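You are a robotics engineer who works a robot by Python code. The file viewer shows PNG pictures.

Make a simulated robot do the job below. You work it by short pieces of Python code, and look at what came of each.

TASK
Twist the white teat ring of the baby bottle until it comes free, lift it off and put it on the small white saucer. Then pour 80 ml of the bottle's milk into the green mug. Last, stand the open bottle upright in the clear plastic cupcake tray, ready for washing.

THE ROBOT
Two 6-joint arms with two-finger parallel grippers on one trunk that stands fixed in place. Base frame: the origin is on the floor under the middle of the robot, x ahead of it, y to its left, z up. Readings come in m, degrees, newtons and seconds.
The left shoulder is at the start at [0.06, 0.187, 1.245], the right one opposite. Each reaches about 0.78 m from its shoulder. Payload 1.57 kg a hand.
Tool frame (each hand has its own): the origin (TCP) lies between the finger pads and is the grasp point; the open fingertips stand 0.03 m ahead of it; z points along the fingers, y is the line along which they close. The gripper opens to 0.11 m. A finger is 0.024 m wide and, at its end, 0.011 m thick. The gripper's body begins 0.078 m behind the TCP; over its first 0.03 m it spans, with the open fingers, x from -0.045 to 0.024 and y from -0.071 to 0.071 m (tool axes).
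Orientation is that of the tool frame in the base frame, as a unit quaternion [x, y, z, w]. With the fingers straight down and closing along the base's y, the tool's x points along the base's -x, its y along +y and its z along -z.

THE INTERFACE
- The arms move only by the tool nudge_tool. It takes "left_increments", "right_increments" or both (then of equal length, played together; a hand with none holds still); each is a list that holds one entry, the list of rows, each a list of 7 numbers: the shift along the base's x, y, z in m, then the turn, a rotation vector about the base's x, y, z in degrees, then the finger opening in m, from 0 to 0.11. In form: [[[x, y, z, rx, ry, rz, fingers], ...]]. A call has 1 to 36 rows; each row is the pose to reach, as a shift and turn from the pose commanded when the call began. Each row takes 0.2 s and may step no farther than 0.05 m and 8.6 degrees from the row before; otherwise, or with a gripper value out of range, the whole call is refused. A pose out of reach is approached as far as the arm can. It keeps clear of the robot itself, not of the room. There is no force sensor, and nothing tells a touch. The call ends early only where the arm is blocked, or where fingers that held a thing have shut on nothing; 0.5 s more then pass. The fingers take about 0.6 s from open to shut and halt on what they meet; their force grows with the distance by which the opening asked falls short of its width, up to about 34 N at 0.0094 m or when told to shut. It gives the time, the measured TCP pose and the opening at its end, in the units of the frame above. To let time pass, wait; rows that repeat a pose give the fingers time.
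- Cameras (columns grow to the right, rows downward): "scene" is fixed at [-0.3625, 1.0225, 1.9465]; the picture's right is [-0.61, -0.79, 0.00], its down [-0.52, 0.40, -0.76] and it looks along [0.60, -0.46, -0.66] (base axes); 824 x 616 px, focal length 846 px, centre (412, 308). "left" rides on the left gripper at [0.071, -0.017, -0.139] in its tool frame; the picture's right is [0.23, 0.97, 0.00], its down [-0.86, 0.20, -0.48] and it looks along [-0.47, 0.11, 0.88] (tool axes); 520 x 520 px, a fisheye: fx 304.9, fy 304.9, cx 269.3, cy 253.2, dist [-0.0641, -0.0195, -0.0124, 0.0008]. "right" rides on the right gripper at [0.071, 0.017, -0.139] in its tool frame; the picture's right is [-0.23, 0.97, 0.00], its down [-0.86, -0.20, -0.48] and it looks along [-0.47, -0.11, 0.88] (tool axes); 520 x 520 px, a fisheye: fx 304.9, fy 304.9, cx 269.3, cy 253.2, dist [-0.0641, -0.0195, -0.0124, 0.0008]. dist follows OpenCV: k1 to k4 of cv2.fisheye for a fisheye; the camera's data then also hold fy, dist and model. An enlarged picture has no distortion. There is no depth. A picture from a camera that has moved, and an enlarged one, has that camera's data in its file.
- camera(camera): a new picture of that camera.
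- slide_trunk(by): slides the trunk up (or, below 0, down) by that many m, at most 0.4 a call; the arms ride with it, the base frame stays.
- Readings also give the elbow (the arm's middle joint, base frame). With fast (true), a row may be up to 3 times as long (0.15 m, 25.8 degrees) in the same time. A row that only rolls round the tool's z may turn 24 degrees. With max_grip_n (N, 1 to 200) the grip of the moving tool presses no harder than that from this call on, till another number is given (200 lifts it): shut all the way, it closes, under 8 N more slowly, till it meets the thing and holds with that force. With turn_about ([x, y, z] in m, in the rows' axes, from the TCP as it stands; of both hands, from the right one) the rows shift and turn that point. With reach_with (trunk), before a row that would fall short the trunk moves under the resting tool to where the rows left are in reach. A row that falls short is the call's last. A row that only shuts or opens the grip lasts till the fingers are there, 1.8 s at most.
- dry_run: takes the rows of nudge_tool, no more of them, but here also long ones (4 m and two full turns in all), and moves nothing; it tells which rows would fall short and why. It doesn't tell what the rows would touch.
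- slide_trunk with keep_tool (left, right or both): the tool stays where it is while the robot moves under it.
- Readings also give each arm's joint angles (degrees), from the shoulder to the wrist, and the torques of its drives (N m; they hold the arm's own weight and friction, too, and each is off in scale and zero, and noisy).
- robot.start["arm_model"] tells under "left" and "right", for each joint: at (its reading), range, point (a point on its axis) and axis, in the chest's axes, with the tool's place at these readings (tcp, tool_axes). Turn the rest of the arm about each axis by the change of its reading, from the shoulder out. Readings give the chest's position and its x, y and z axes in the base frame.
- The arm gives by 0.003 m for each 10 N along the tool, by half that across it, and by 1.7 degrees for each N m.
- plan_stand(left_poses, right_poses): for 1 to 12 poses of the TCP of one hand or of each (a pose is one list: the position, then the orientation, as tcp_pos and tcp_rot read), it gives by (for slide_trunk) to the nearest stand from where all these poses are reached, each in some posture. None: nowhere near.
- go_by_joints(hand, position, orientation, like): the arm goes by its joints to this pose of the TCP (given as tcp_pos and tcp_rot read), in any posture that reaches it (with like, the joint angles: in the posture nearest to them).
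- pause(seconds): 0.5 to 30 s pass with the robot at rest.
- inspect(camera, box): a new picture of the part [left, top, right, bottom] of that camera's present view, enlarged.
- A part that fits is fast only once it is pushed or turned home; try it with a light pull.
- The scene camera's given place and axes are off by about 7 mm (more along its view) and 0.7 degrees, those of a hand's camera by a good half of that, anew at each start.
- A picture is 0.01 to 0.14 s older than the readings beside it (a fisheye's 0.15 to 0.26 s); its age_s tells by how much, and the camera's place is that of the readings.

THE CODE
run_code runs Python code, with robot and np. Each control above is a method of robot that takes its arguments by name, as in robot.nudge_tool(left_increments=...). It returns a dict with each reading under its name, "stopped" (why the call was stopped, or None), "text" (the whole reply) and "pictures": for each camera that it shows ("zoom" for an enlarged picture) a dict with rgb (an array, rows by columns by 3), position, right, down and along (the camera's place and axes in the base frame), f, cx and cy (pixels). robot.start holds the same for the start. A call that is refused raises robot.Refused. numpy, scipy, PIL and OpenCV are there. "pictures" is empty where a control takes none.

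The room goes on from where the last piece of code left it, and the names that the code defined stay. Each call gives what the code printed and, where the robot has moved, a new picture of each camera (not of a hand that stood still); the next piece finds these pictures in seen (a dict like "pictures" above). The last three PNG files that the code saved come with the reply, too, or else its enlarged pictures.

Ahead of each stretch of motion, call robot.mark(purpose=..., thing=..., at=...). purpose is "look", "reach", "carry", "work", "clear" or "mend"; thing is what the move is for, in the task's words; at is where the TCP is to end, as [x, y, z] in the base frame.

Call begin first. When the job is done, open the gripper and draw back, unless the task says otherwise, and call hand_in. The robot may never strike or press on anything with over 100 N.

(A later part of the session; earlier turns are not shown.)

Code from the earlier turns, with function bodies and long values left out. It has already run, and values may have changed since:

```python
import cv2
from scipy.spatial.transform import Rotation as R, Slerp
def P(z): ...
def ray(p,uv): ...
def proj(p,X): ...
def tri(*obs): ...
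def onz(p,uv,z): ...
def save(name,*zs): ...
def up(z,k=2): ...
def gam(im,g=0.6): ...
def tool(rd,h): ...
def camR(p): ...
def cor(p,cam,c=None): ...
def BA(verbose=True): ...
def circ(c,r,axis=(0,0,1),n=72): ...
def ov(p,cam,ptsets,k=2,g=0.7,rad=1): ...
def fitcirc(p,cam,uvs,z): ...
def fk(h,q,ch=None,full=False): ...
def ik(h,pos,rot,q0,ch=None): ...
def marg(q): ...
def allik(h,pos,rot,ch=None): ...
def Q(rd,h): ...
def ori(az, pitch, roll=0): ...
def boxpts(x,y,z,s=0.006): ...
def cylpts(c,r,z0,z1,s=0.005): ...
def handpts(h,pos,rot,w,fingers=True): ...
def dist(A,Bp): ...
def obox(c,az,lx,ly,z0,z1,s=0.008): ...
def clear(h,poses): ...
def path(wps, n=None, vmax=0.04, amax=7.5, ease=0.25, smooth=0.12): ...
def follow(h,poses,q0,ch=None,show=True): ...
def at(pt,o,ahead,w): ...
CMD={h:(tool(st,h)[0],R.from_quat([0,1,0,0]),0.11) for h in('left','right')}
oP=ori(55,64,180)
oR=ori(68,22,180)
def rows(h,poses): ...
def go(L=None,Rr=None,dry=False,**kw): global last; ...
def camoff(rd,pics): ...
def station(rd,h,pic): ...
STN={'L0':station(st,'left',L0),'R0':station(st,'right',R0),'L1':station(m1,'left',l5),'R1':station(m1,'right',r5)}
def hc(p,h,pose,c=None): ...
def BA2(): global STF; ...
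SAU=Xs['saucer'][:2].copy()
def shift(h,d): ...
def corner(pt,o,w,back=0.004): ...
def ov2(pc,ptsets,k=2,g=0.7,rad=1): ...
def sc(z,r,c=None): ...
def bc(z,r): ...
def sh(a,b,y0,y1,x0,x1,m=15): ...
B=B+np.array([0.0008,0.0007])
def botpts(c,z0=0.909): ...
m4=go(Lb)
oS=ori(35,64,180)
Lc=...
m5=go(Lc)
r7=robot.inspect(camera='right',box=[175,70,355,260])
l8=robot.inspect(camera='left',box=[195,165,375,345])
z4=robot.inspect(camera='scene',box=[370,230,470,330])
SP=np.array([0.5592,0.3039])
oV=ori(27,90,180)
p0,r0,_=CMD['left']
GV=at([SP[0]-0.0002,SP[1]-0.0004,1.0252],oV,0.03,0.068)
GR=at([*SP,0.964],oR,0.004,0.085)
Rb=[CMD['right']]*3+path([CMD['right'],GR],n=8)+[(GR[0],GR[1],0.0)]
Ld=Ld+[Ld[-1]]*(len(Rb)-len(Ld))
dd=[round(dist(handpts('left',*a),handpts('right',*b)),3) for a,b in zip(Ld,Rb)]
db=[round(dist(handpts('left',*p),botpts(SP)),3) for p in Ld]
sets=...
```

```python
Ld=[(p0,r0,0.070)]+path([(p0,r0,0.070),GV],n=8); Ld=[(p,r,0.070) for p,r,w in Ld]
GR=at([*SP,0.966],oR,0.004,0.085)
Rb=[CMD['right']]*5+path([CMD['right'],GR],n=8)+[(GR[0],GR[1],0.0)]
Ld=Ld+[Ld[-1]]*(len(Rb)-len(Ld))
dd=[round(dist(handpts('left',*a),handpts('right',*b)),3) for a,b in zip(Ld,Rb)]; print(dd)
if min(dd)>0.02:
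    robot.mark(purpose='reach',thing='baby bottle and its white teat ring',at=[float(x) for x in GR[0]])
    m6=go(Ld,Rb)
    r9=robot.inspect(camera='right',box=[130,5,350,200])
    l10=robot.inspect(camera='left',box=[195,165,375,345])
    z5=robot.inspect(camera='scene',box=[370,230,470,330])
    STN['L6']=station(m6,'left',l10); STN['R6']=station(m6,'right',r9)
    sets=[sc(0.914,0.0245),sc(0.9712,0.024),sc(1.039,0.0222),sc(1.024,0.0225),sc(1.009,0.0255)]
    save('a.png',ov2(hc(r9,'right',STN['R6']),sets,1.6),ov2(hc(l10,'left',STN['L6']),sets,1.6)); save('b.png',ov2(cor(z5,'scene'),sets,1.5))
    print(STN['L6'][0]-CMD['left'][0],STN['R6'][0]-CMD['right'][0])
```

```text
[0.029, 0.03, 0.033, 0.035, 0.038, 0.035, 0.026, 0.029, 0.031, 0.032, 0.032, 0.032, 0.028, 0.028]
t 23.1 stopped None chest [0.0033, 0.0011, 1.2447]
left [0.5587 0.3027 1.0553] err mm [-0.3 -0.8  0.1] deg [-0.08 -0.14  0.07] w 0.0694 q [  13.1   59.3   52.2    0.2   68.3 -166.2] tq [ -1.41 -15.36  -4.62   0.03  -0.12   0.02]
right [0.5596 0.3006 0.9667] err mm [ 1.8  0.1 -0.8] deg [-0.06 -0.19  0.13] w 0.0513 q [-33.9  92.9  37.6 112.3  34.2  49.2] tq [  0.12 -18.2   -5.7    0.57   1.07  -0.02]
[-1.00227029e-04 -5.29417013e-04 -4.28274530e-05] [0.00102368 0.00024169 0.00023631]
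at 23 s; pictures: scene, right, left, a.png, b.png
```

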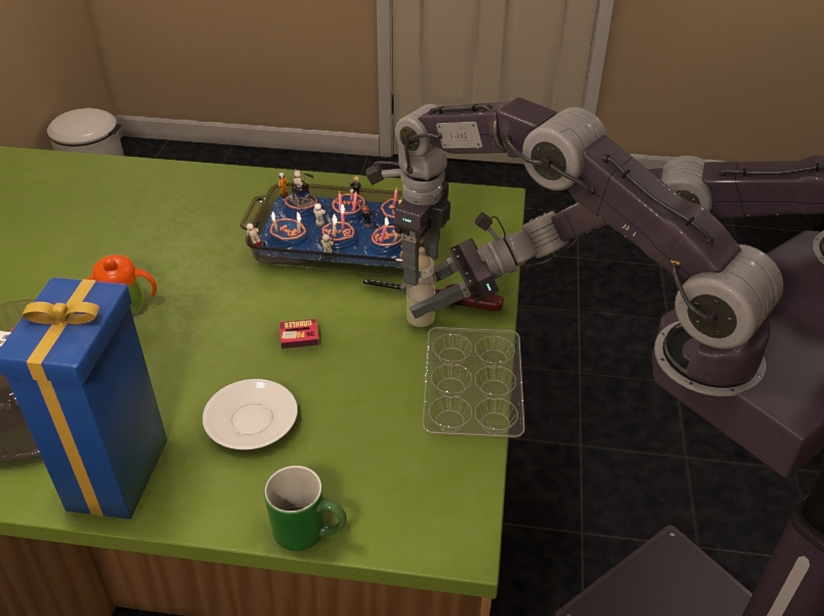

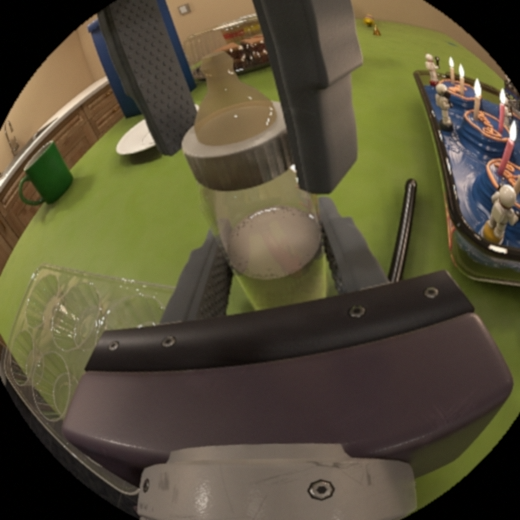

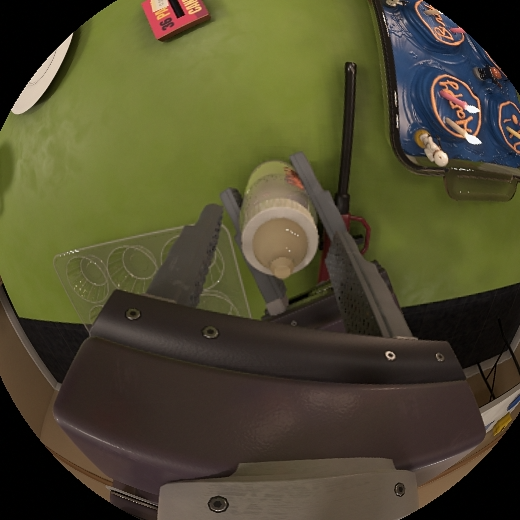

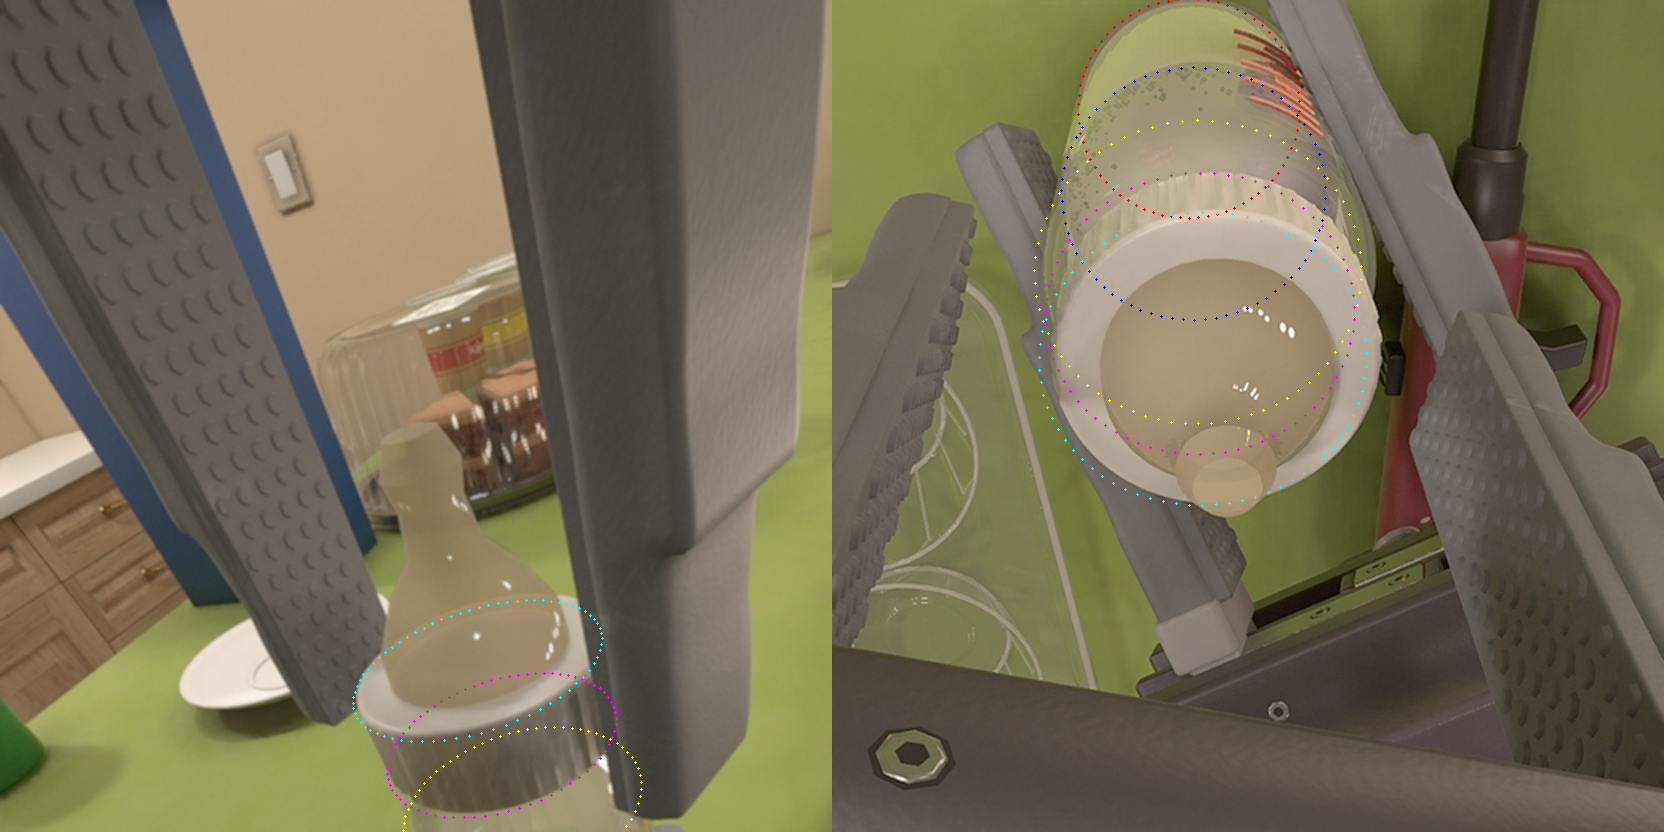

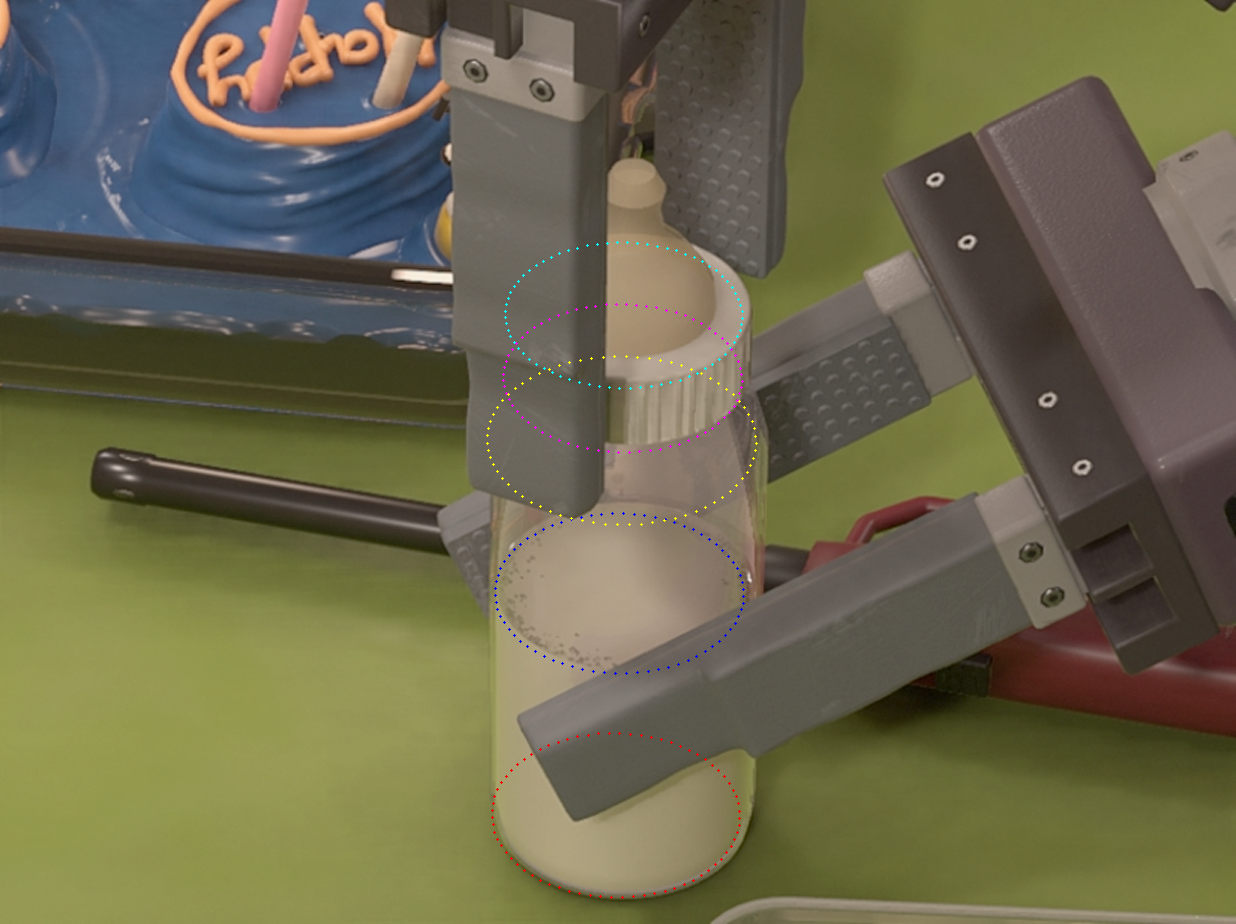

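```python
cl=hc(l10,'left',STN['L6']); cr=hc(r9,'right',STN['R6']); cs=cor(z5,'scene')
print('ring L',onz(cl,((1218-832)/1.6,357/1.6),1.039), 'teat L',onz(cl,((1228-832)/1.6,487/1.6),1.071))
print('teat',tri((cl,((1228-832)/1.6,487/1.6)),(cr,(410/1.6,432/1.6)),(cs,(633/1.5,170/1.5))))
print('tool',STN['L6'][0], fk('left',Q(m6,'left'),np.array(m6['chest position']))[0])
rA=robot.inspect(camera='right',box=[170,100,340,290])
fp=[STN['L6'][0]+STN['L6'][1].apply([[x,s*0.0352,0.03] for x in np.linspace(-.012,.012,7)]) for s in(1,-1)]
save('a.png',ov2(hc(rA,'right',STN['R6']),fp+sets,2.5)); save('b.png',ov2(cl,fp,2))
```

```text
ring L [0.56177575 0.30332044 1.039     ] teat L [0.56130216 0.30289359 1.071     ]
teat (array([0.5604, 0.3021, 1.0709]), [0.0009, 0.0004, 0.0007])
tool [0.55889977 0.30297058 1.05515717] [0.55895778 0.30170551 1.0581275 ]
at 23 s; pictures: a.png, b.png
```

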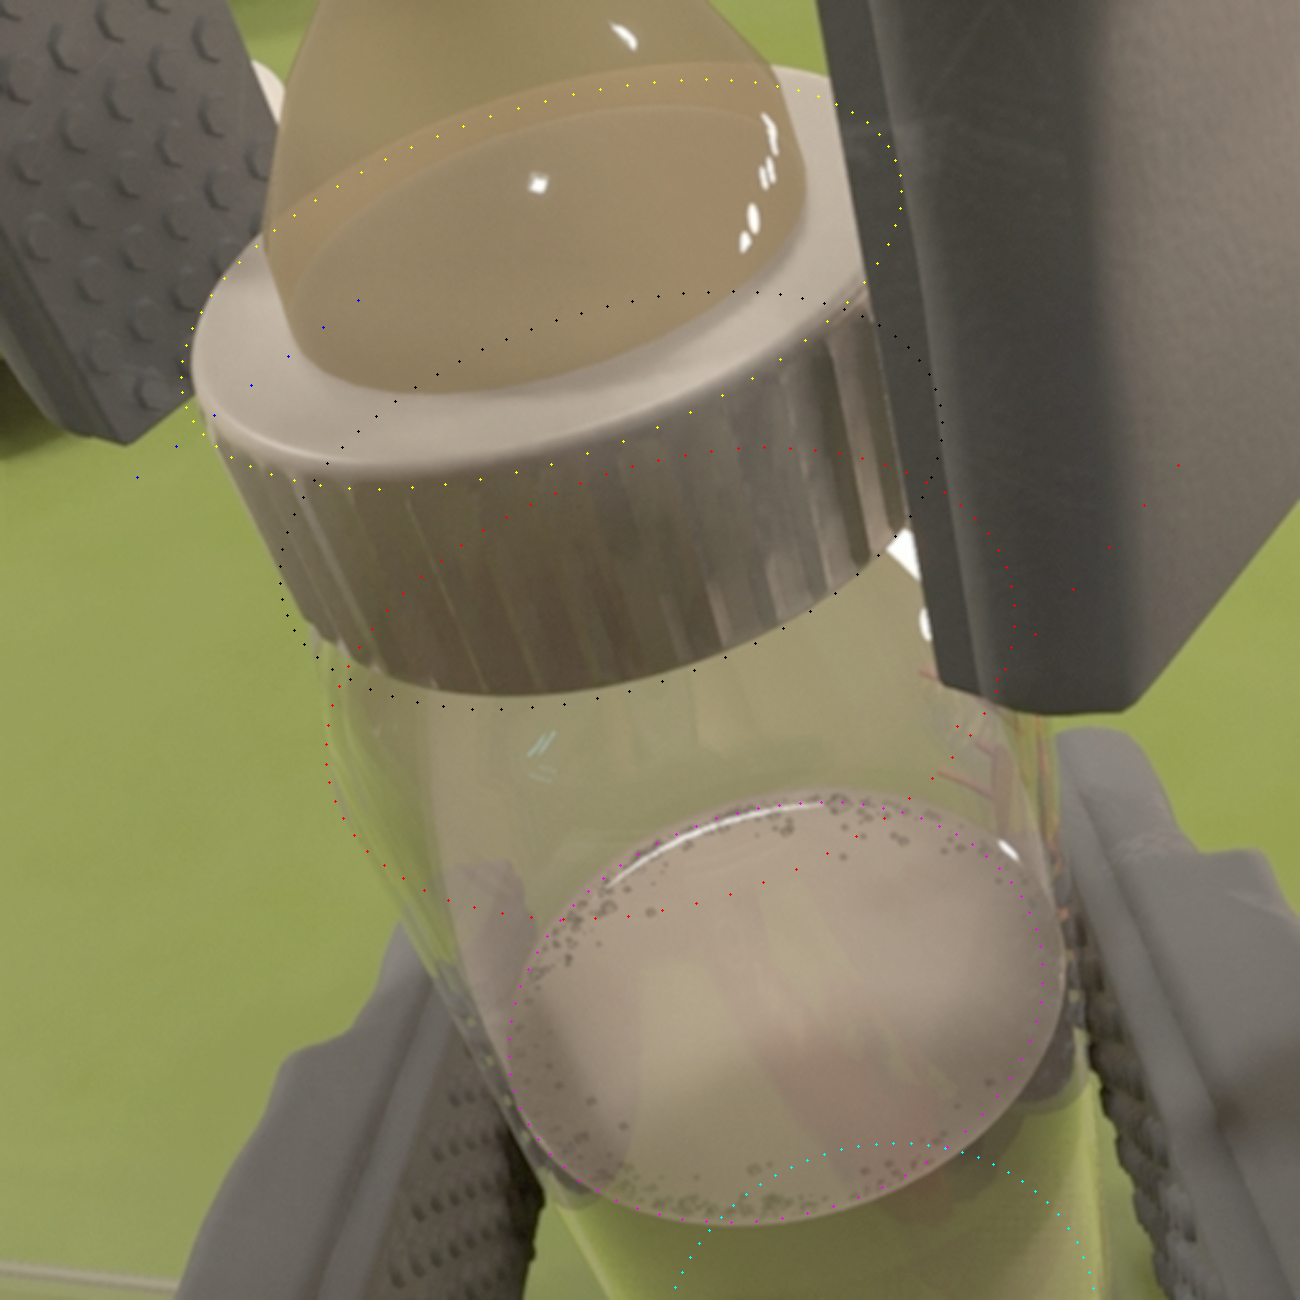

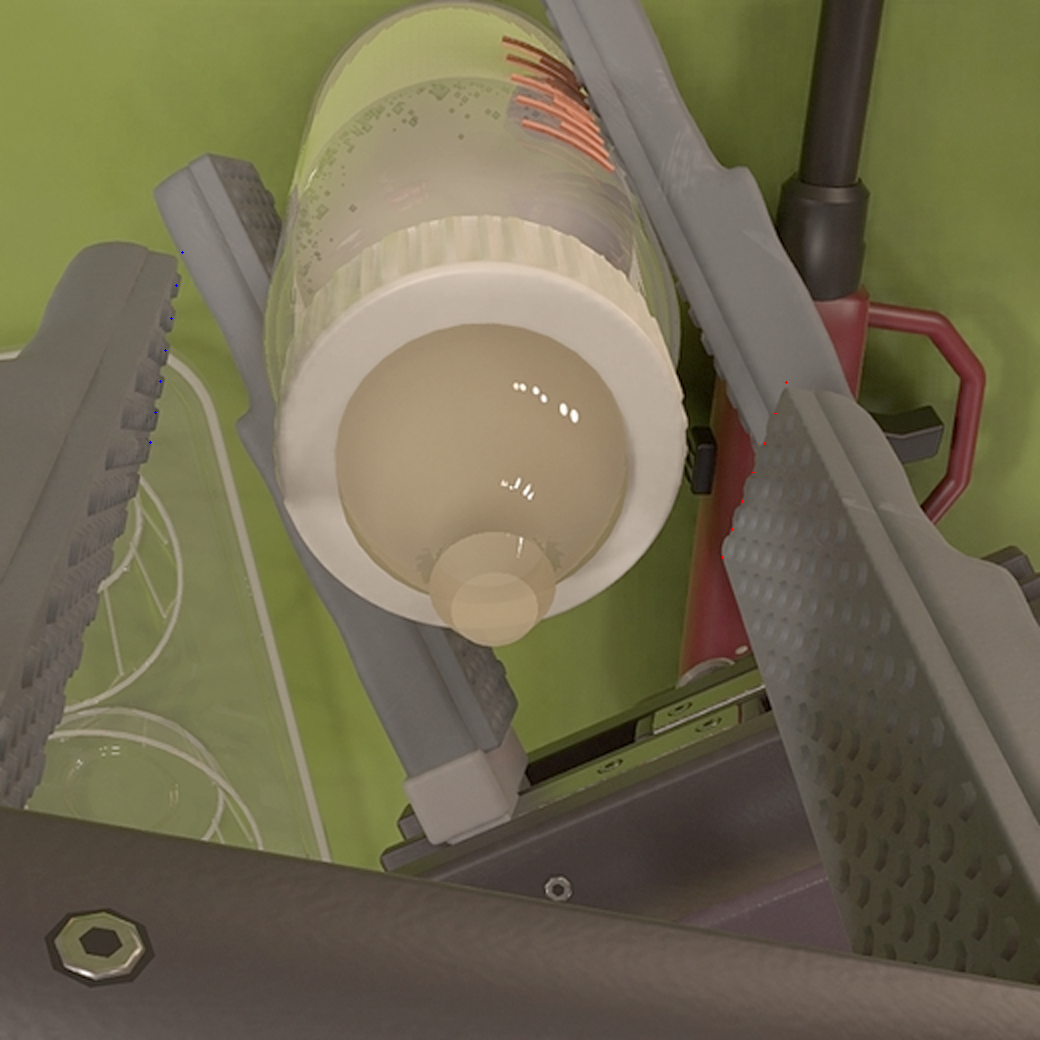

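```python
p0,r0,_=CMD['left']; p1=p0+[0.002,0,-0.001]
def twist(p,r,ang,rise,w,n,ease=0.2):
    u=np.linspace(0,1,2001); v=np.minimum(1,np.minimum(u,1-u)/ease); s=np.cumsum(v); s=(s-s[0])/(s[-1]-s[0])
    return [(p+[0,0,rise*f],R.from_euler('z',ang*f,degrees=True)*r,w) for f in np.interp(np.arange(1,n+1)/n,u,s)]
Le=[(p1,r0,0.06),(p1,r0,0.0)]+twist(p1,r0,330,0.003,0.0,21)
robot.mark(purpose='work',thing='white teat ring',at=[float(x) for x in Le[-1][0]])
m7=go(Le)
rB=robot.inspect(camera='right',box=[170,100,340,290])
z6=robot.inspect(camera='scene',box=[370,230,470,330])
save('a.png',ov2(hc(rB,'right',STN['R6']),sets,2.5)); save('b.png',ov2(cor(z6,'scene'),sets,1.5))
```

```text
t 28.9 stopped None chest [0.0031, 0.0011, 1.2448]
left [0.5606 0.3032 1.0583] err mm [-0.4 -0.3  1.1] deg [-0.23  0.01  0.02] w 0.0435 q [ 13.1  60.   50.2   0.2  69.7 163.9] tq [ -0.93 -14.13  -4.48  -0.24  -0.71   0.03]
at 29 s; pictures: scene, left, a.png, b.png
```

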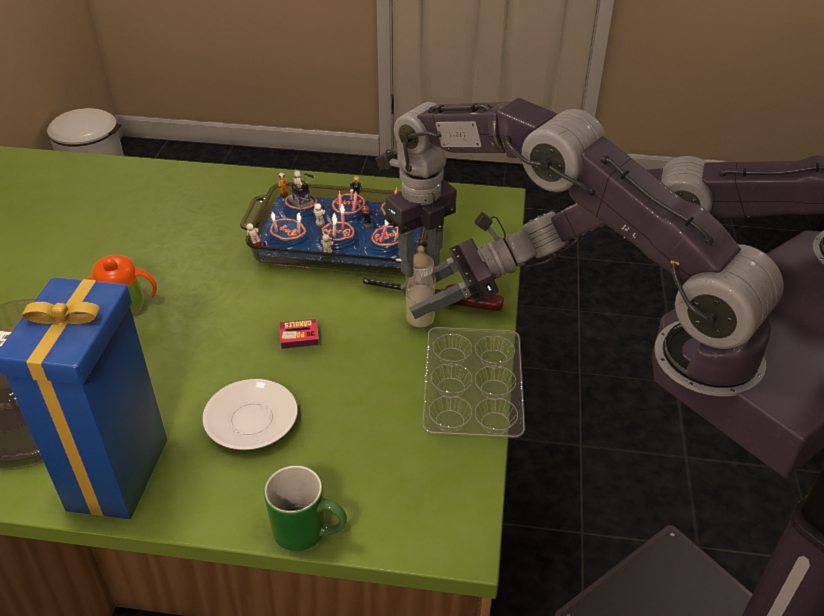

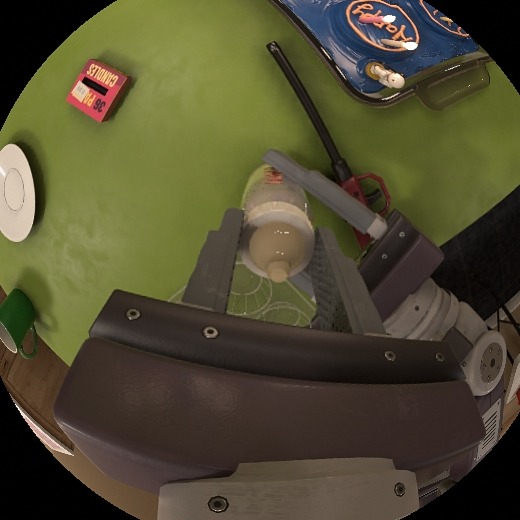

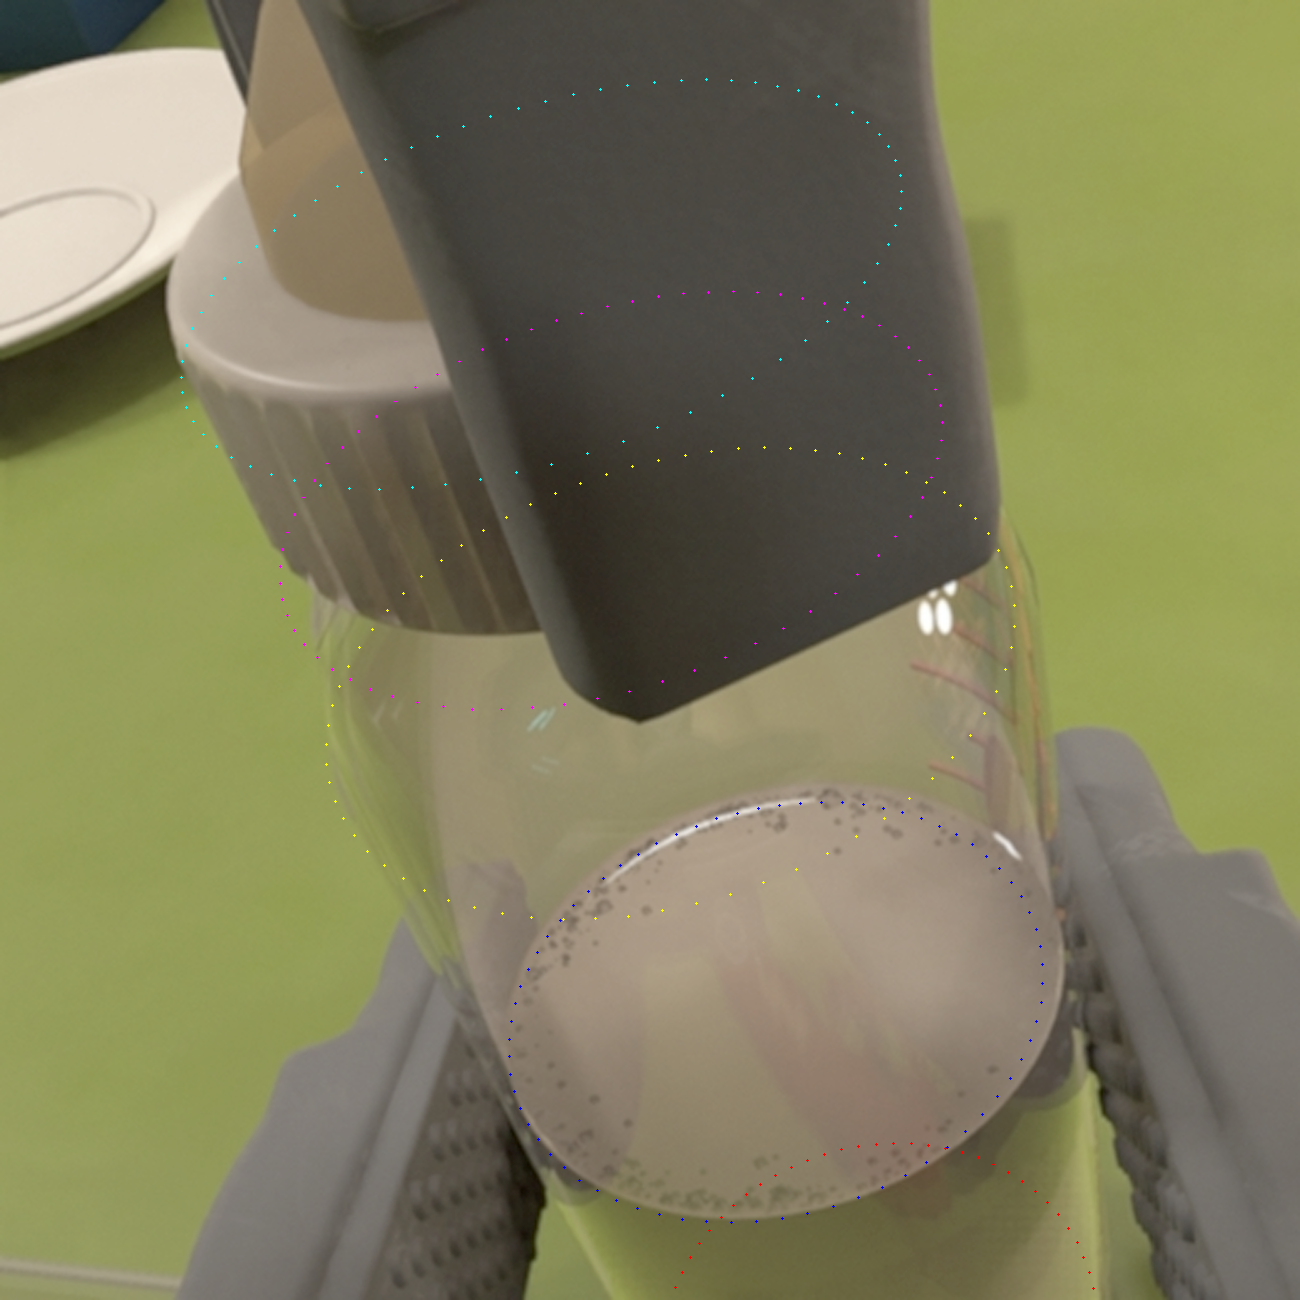

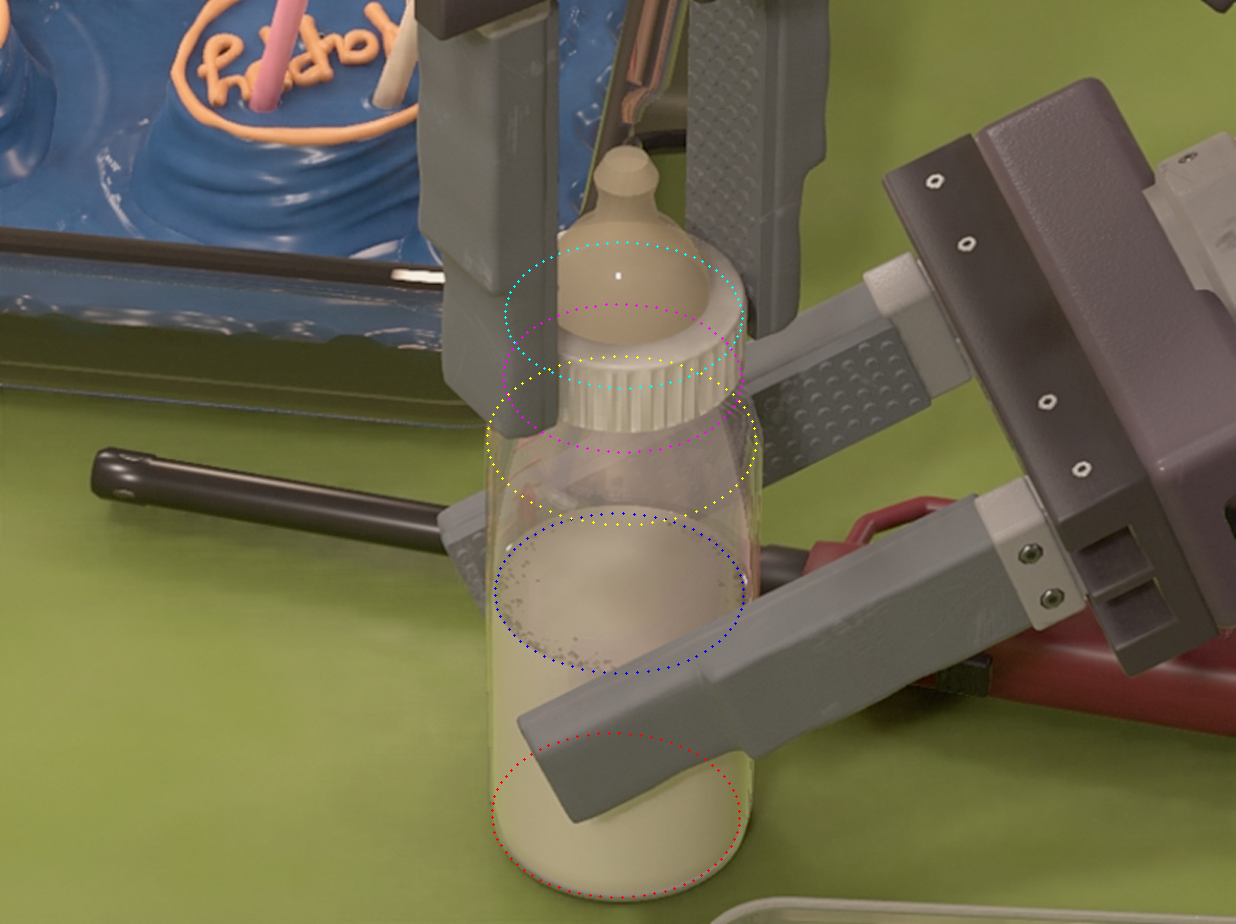

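```python
p0,r0,_=CMD['left']
Lp=[(p0+[0,0,0.0015],r0,0.0),(p0+[0,0,0.003],r0,0.0)]
robot.mark(purpose='work',thing='white teat ring',at=[float(x) for x in Lp[-1][0]])
m8=go(Lp)
rC=robot.inspect(camera='right',box=[170,100,340,290])
z7=robot.inspect(camera='scene',box=[370,230,470,330])
def gray(z): return cv2.cvtColor(np.asarray(P(z)['rgb'],dtype=np.uint8),cv2.COLOR_RGB2GRAY).astype(np.float32)
a,b=gray(z6),gray(z7)
print('teat',sh(a,b,92,140,390,445),'bottom',sh(a,b,565,600,335,500,14),'ringbot',sh(a,b,240,295,380,480),'rhand',sh(a,b,100,330,600,740))
print(m7['right_joint torques'],m8['right_joint torques'])
save('a.png',ov2(hc(rC,'right',STN['R6']),sets,2)); save('b.png',ov2(cor(z7,'scene'),sets,1.5))
```

```text
t 29.5 stopped None chest [0.0033, 0.0012, 1.2447]
left [0.5609 0.305  1.0593] err mm [-0.1  1.5 -0.9] deg [-0.35 -0.11  0.02] w 0.0435 q [ 13.2  59.7  50.5   0.2  69.6 163.8] tq [ -0.12 -16.79  -5.03  -0.46  -0.33   0.02]
teat (array([-1, -2]), 0.966) bottom (array([-2, -2]), 0.998) ringbot (array([-2, -2]), 0.977) rhand (array([-2, -2]), 0.992)
[0.27, -17.76, 0.43, -6.12, 0.55, 1.36, -0.11] [1.31, -16.62, 0.57, -4.76, 0.62, 0.7, -0.06]
at 30 s; pictures: scene, a.png, b.png
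```

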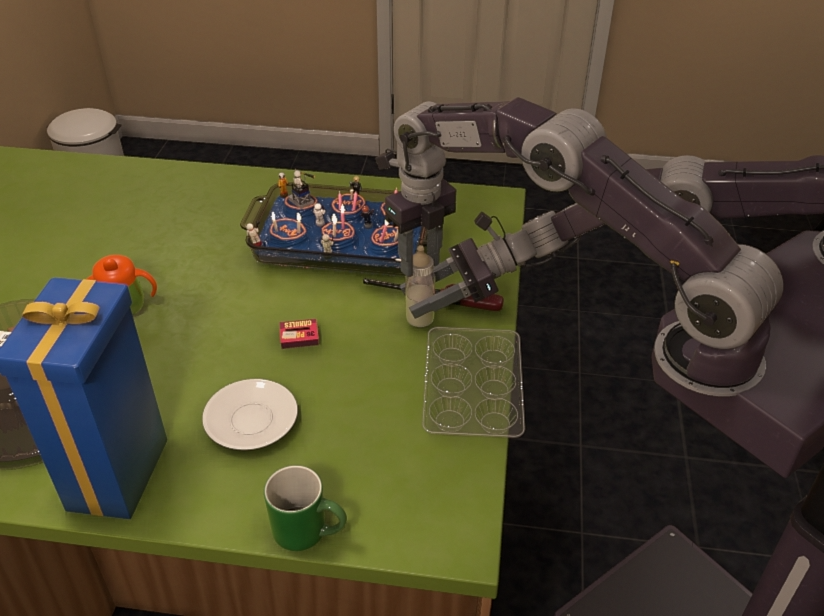

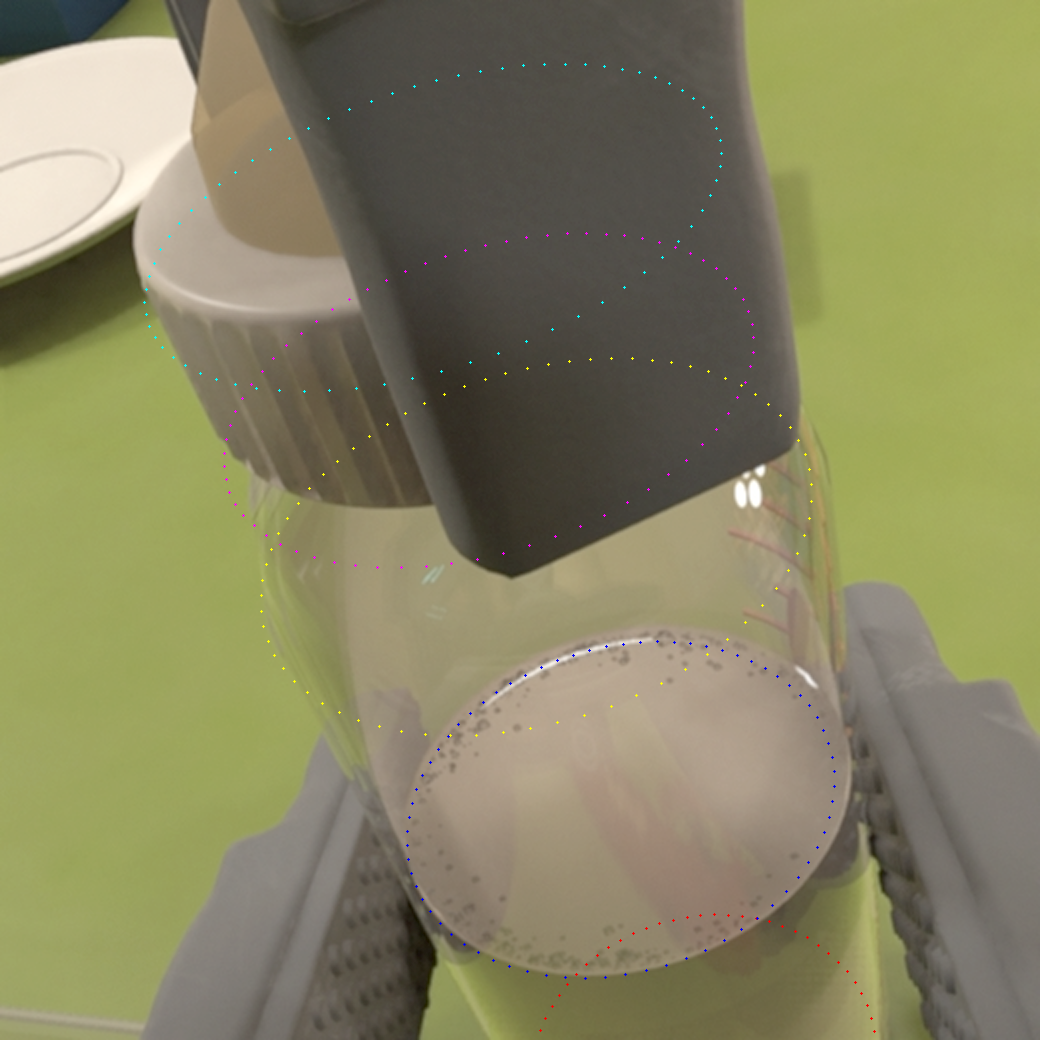

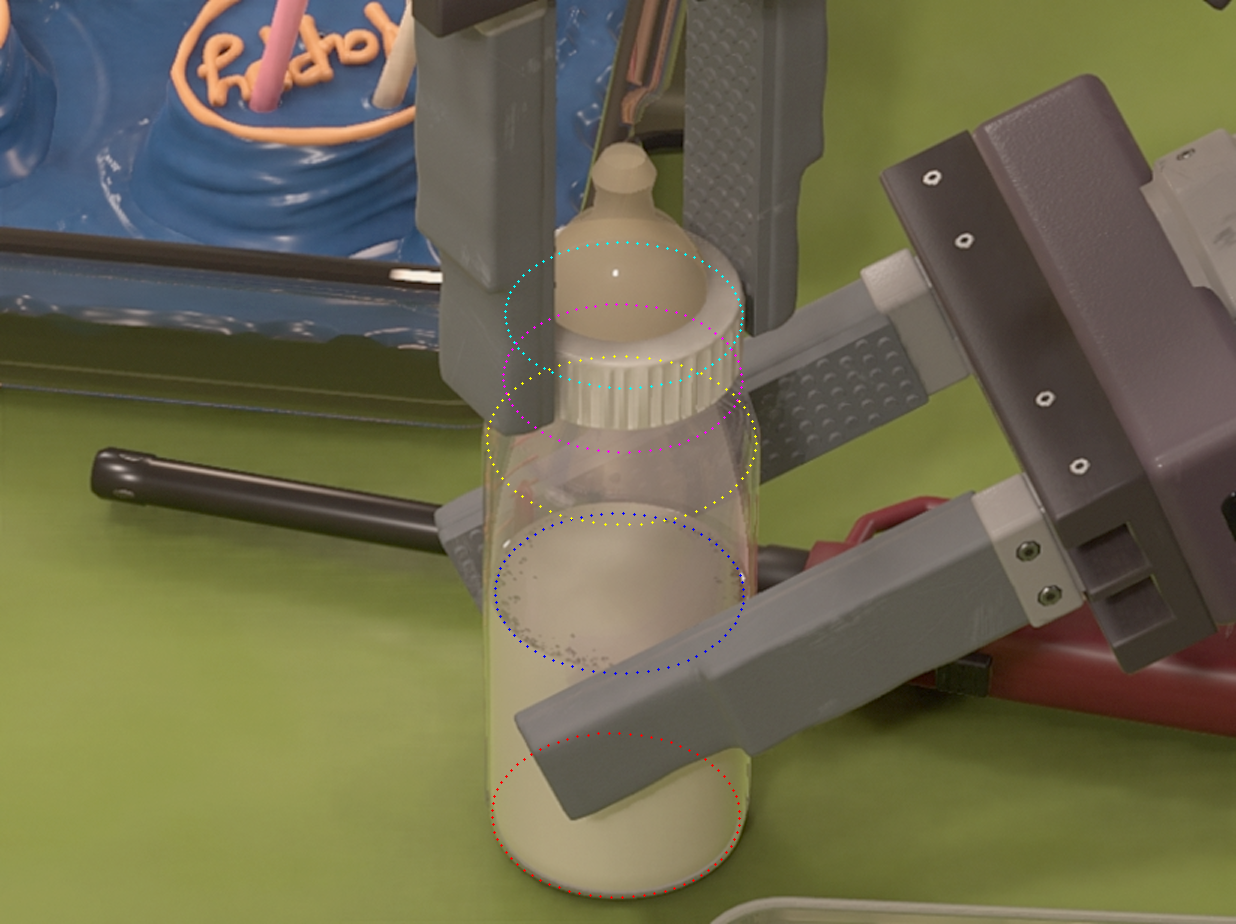

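```python
p0,r0,_=CMD['left']
back=twist(p0,r0,-330,-0.0028,0.058,17,0.15); p1,r1_,_=back[-1]
Le=[(p0,r0,0.058)]+back+[(p1,r1_,0.0)]+twist(p1,r1_,330,0.0062,0.0,17,0.15)
robot.mark(purpose='work',thing='white teat ring',at=[float(x) for x in Le[-1][0]])
m9=go(Le)
rD=robot.inspect(camera='right',box=[170,100,340,290])
z8=robot.inspect(camera='scene',box=[370,230,470,330])
a,b=gray(z6),gray(z8)
print('teat',sh(a,b,92,140,390,445,25),'bottom',sh(a,b,565,600,335,500,14),'ringbot',sh(a,b,240,295,380,480,25),'rhand',sh(a,b,100,330,600,740))
print(m9['right_joint torques'])
save('a.png',ov2(hc(rD,'right',STN['R6']),sets,2)); save('b.png',ov2(cor(z8,'scene'),sets,1.5))
```

```text
t 38.3 stopped None chest [0.0033, 0.0011, 1.2447]
left [0.561  0.305  1.0631] err mm [ 0.   1.5 -0.5] deg [-0.23 -0.11  0.02] w 0.0434 q [ 13.1  59.3  50.6   0.2  69.9 163.8] tq [-1.240e+00 -1.607e+01 -4.590e+00 -3.000e-02 -1.200e-01  1.000e-02]
teat (array([ -2, -15]), 0.926) bottom (array([ 1, -1]), 0.998) ringbot (array([ -4, -14]), 0.828) rhand (array([ 0, -1]), 0.987)
[0.36, -17.59, 0.52, -5.73, 0.63, 1.13, -0.07]
at 38 s; pictures: scene, left, a.png, b.png
```

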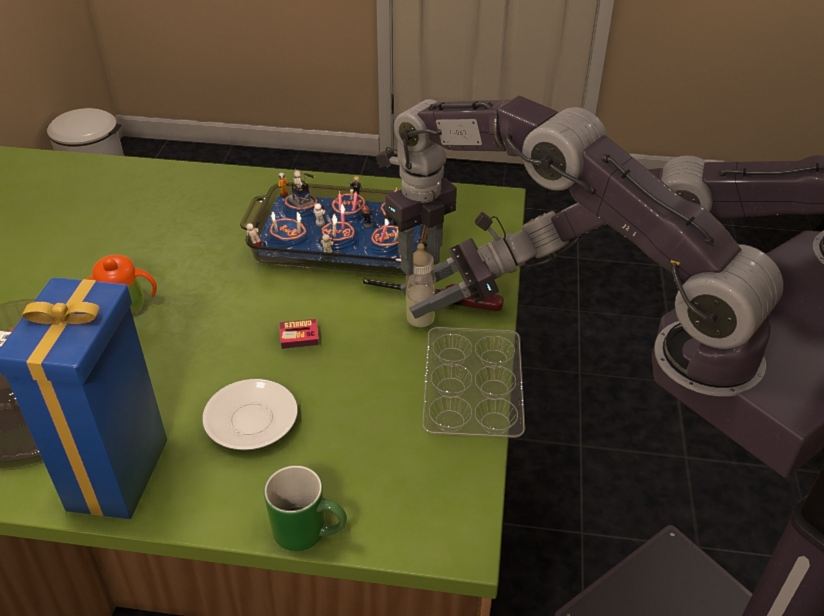

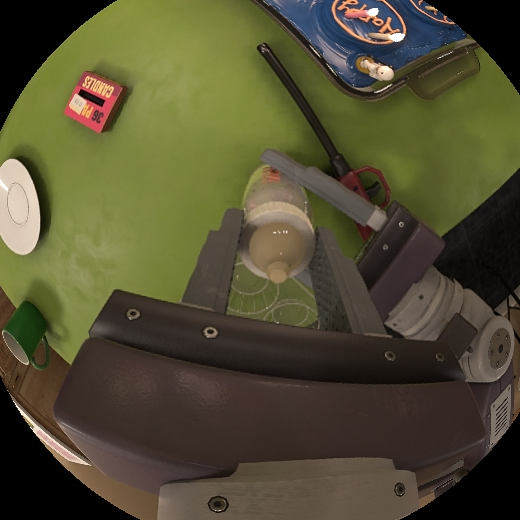

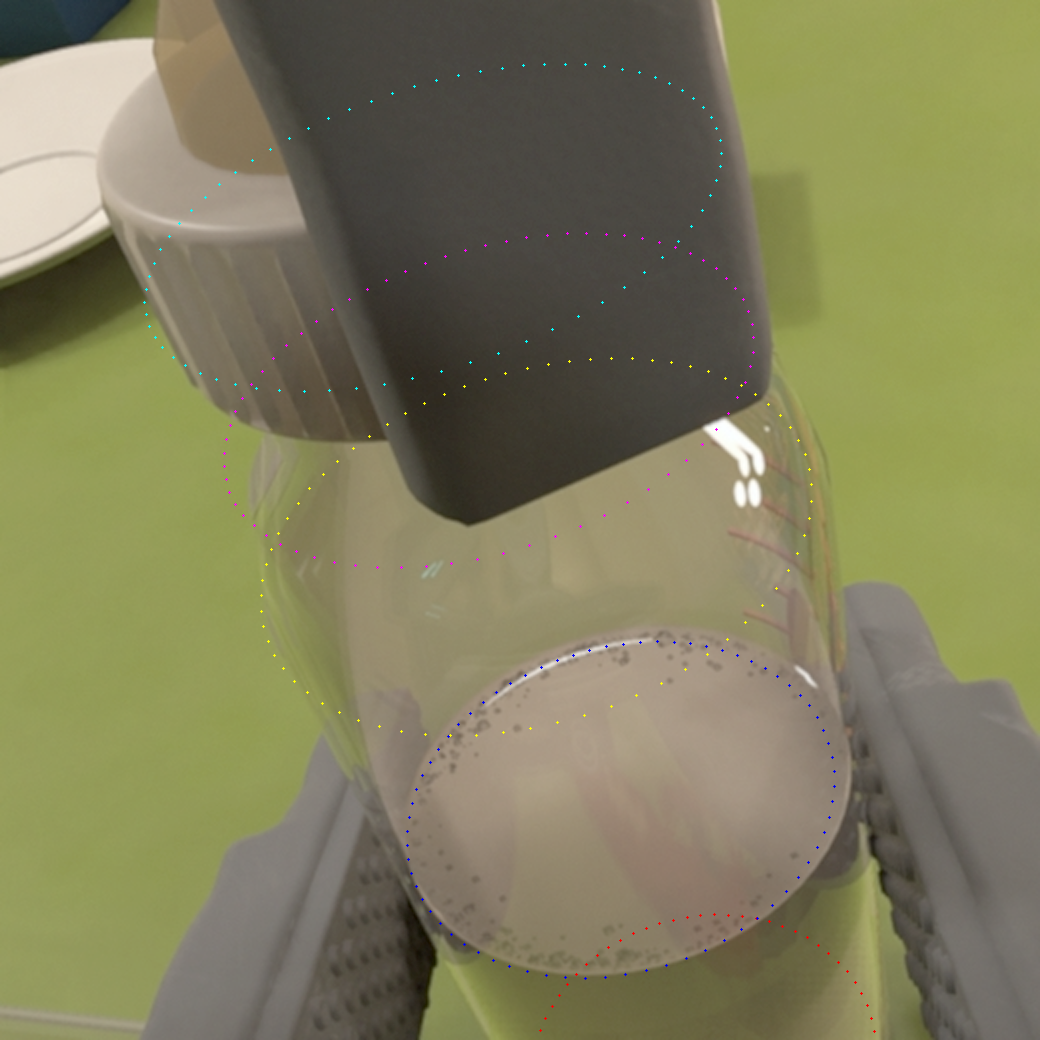

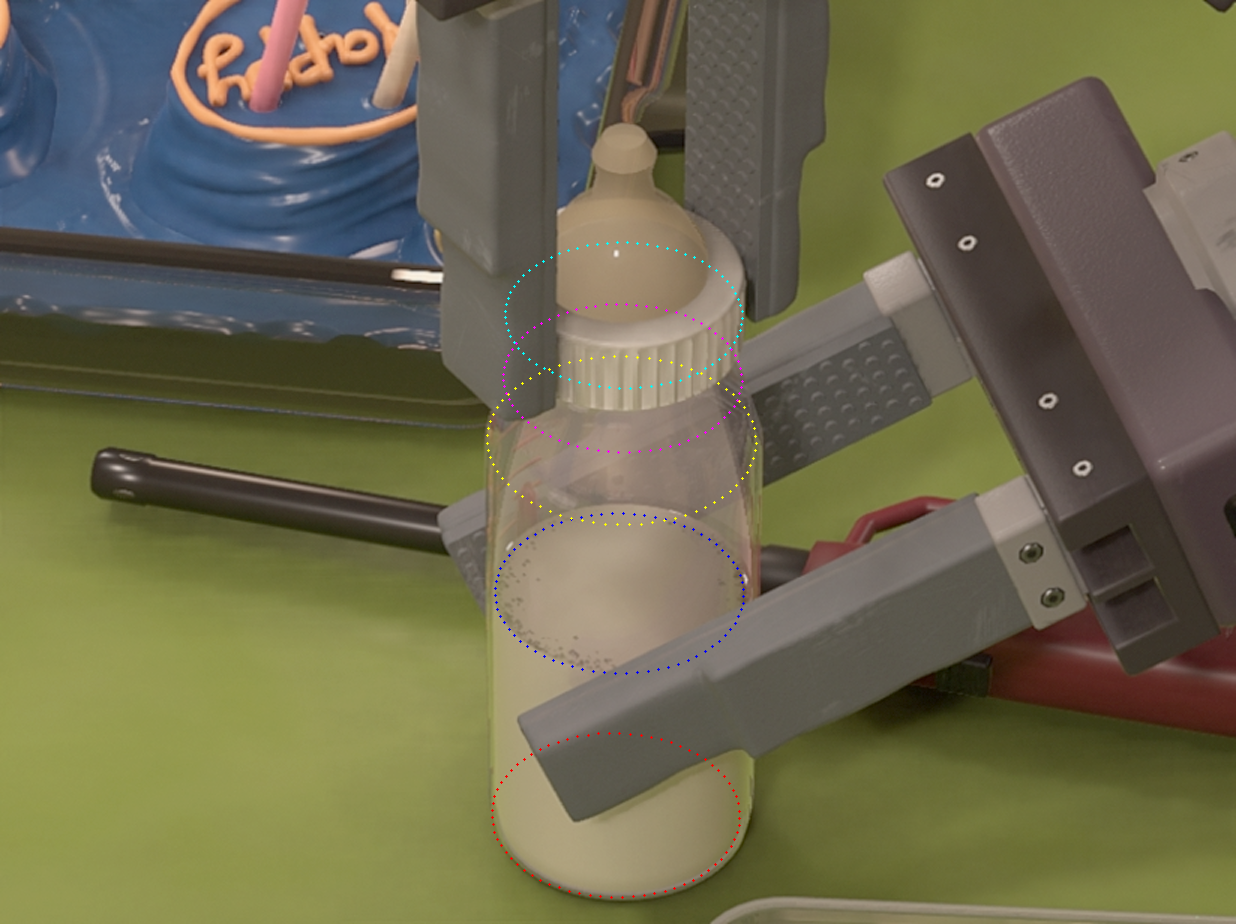

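```python
p0,r0,_=CMD['left']
for az,pit in[(36,60),(38,61),(36,58)]:
    oU=ori(az,pit,180); hd=np.array([np.cos(np.radians(az)),np.sin(np.radians(az)),0])
    edge=np.array([*SAU,0.9155])-hd*0.0245
    GS=(edge-oU.apply([-0.0225,0,0.030]),oU,0.0)
    Lg=path([CMD['left'],(p0+[0,0,0.035],r0,0.0,2.0),(GS[0]+[0,0,0.075],oU,0.0),(GS[0]+[0,0,0.025],oU,0.0)],vmax=0.035,smooth=0.09)
    q=follow('left',Lg,Q(m9,'left')); follow('left',[GS,(GS[0]-[0,0,.003],oU,0)],q)
    go(Lg+[GS,(GS[0]-[0,0,.003],oU,0)],dry=True)
print(np.array([p[0] for p in Lg]).round(3))
```

```text
left n 19 end [ 49.  81.  32.  10.  38. 161.] margin 8.0 maxstep [4. 5. 6. 2. 6. 1.] min|q6| 38.0 minq4 32.0 err 0.0
left n 2 end [ 49.  87.  26.  10.  38. 161.] margin 11.0 maxstep [0. 5. 5. 0. 0. 0.] min|q6| 38.0 minq4 26.0 err 0.0
every row is in reach
left n 19 end [ 48.  83.  27.   7.  41. 166.] margin 6.2 maxstep [4. 5. 7. 1. 5. 1.] min|q6| 41.0 minq4 27.0 err 0.0
left n 2 end [ 48.  92.  14.   7.  45. 166.] margin 5.6 maxstep [0. 7. 9. 0. 2. 0.] min|q6| 41.0 minq4 14.0 err 0.03
every row is in reach
left n 19 end [ 49.  78.  41.  13.  31. 158.] margin 8.0 maxstep [4. 4. 5. 2. 6. 1.] min|q6| 31.0 minq4 41.0 err 0.0
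left n 2 end [ 49.  82.  37.  14.  30. 157.] margin 14.7 maxstep [0. 4. 3. 0. 1. 0.] min|q6| 30.0 minq4 37.0 err 0.0
every row is in reach
[[0.561 0.304 1.065]
 [0.561 0.304 1.071]
 [0.561 0.304 1.08 ]
 [0.56  0.31  1.088]
 [0.558 0.326 1.092]
 [0.553 0.355 1.088]
 [0.548 0.388 1.082]
 [0.543 0.421 1.075]
 [0.539 0.454 1.068]
 [0.534 0.488 1.062]
 [0.529 0.521 1.055]
 [0.524 0.554 1.049]
 [0.519 0.587 1.042]
 [0.514 0.619 1.035]
 [0.511 0.643 1.023]
 [0.509 0.656 1.008]
 [0.508 0.658 0.992]
 [0.508 0.658 0.981]
 [0.508 0.658 0.978]]
at 38 s; pictures: scene
```

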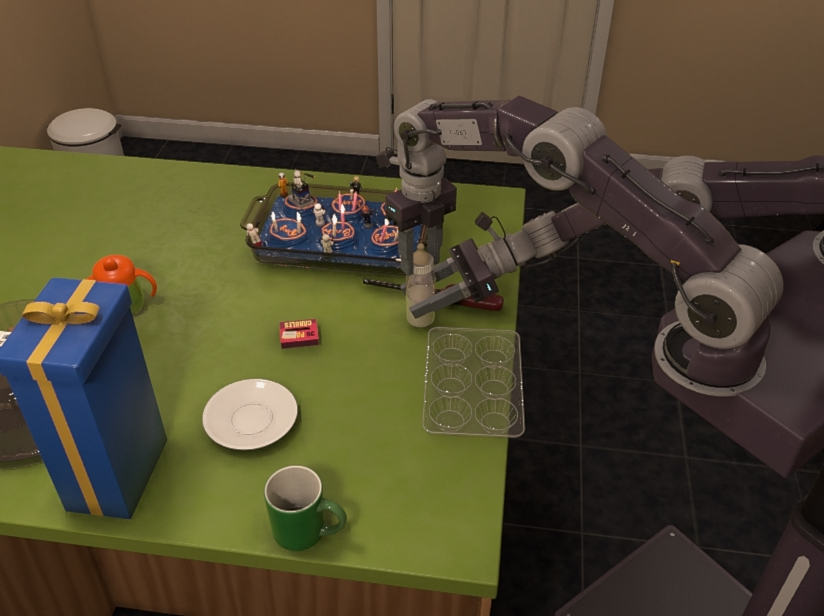

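```python
az,pit=36,60
oU=ori(az,pit,180); hd=np.array([np.cos(np.radians(az)),np.sin(np.radians(az)),0])
edge=np.array([*SAU,0.9155])-hd*0.0245
GS=(edge-oU.apply([-0.0225,0,0.030]),oU,0.0)
Lg=path([CMD['left'],(p0+[0,0,0.035],r0,0.0,2.0),(GS[0]+[0,0,0.075],oU,0.0),(GS[0]+[0,0,0.020],oU,0.0)],vmax=0.035,smooth=0.09)
robot.mark(purpose='carry',thing='white teat ring',at=[float(x) for x in GS[0]])
m10=go(Lg)
rE=robot.inspect(camera='right',box=[170,100,340,290])
z9=robot.inspect(camera='scene',box=[370,230,470,330])
z10=robot.inspect(camera='scene',box=[200,360,300,460])
l11=robot.inspect(camera='left',box=[160,130,380,350])
rF=robot.inspect(camera='right',box=[105,95,195,165])
STN['L10']=station(m10,'left',l11); STN['R10']=station(m10,'right',rE)
save('a.png',gam(up(rE,2.5),.8)); save('b.png',up(z9,1),up(z10,1))
ss=[circ([*SAU,0.930],0.0747),circ([*SAU,0.916],0.033),STN['L10'][0]+STN['L10'][1].apply(circ([0,0,0.03],0.0225))]
save('c.png',ov2(hc(l11,'left',STN['L10']),ss,1.6,1),ov2(hc(rF,'right',STN['R10']),ss,1.6,1))
```

```text
t 43.2 stopped None chest [0.0026, 0.0019, 1.2455]
left [0.5098 0.6585 0.9711] err mm [ 0.3  0.1 -1.6] deg [-0.05  0.13  0.05] w 0.0434 q [ 48.7  79.8  35.5  10.8  35.7 160.2] tq [ -1.48 -17.19  -5.59   0.12  -0.66   0.03]
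at 43 s; pictures: scene, left, a.png, b.png, c.png
```

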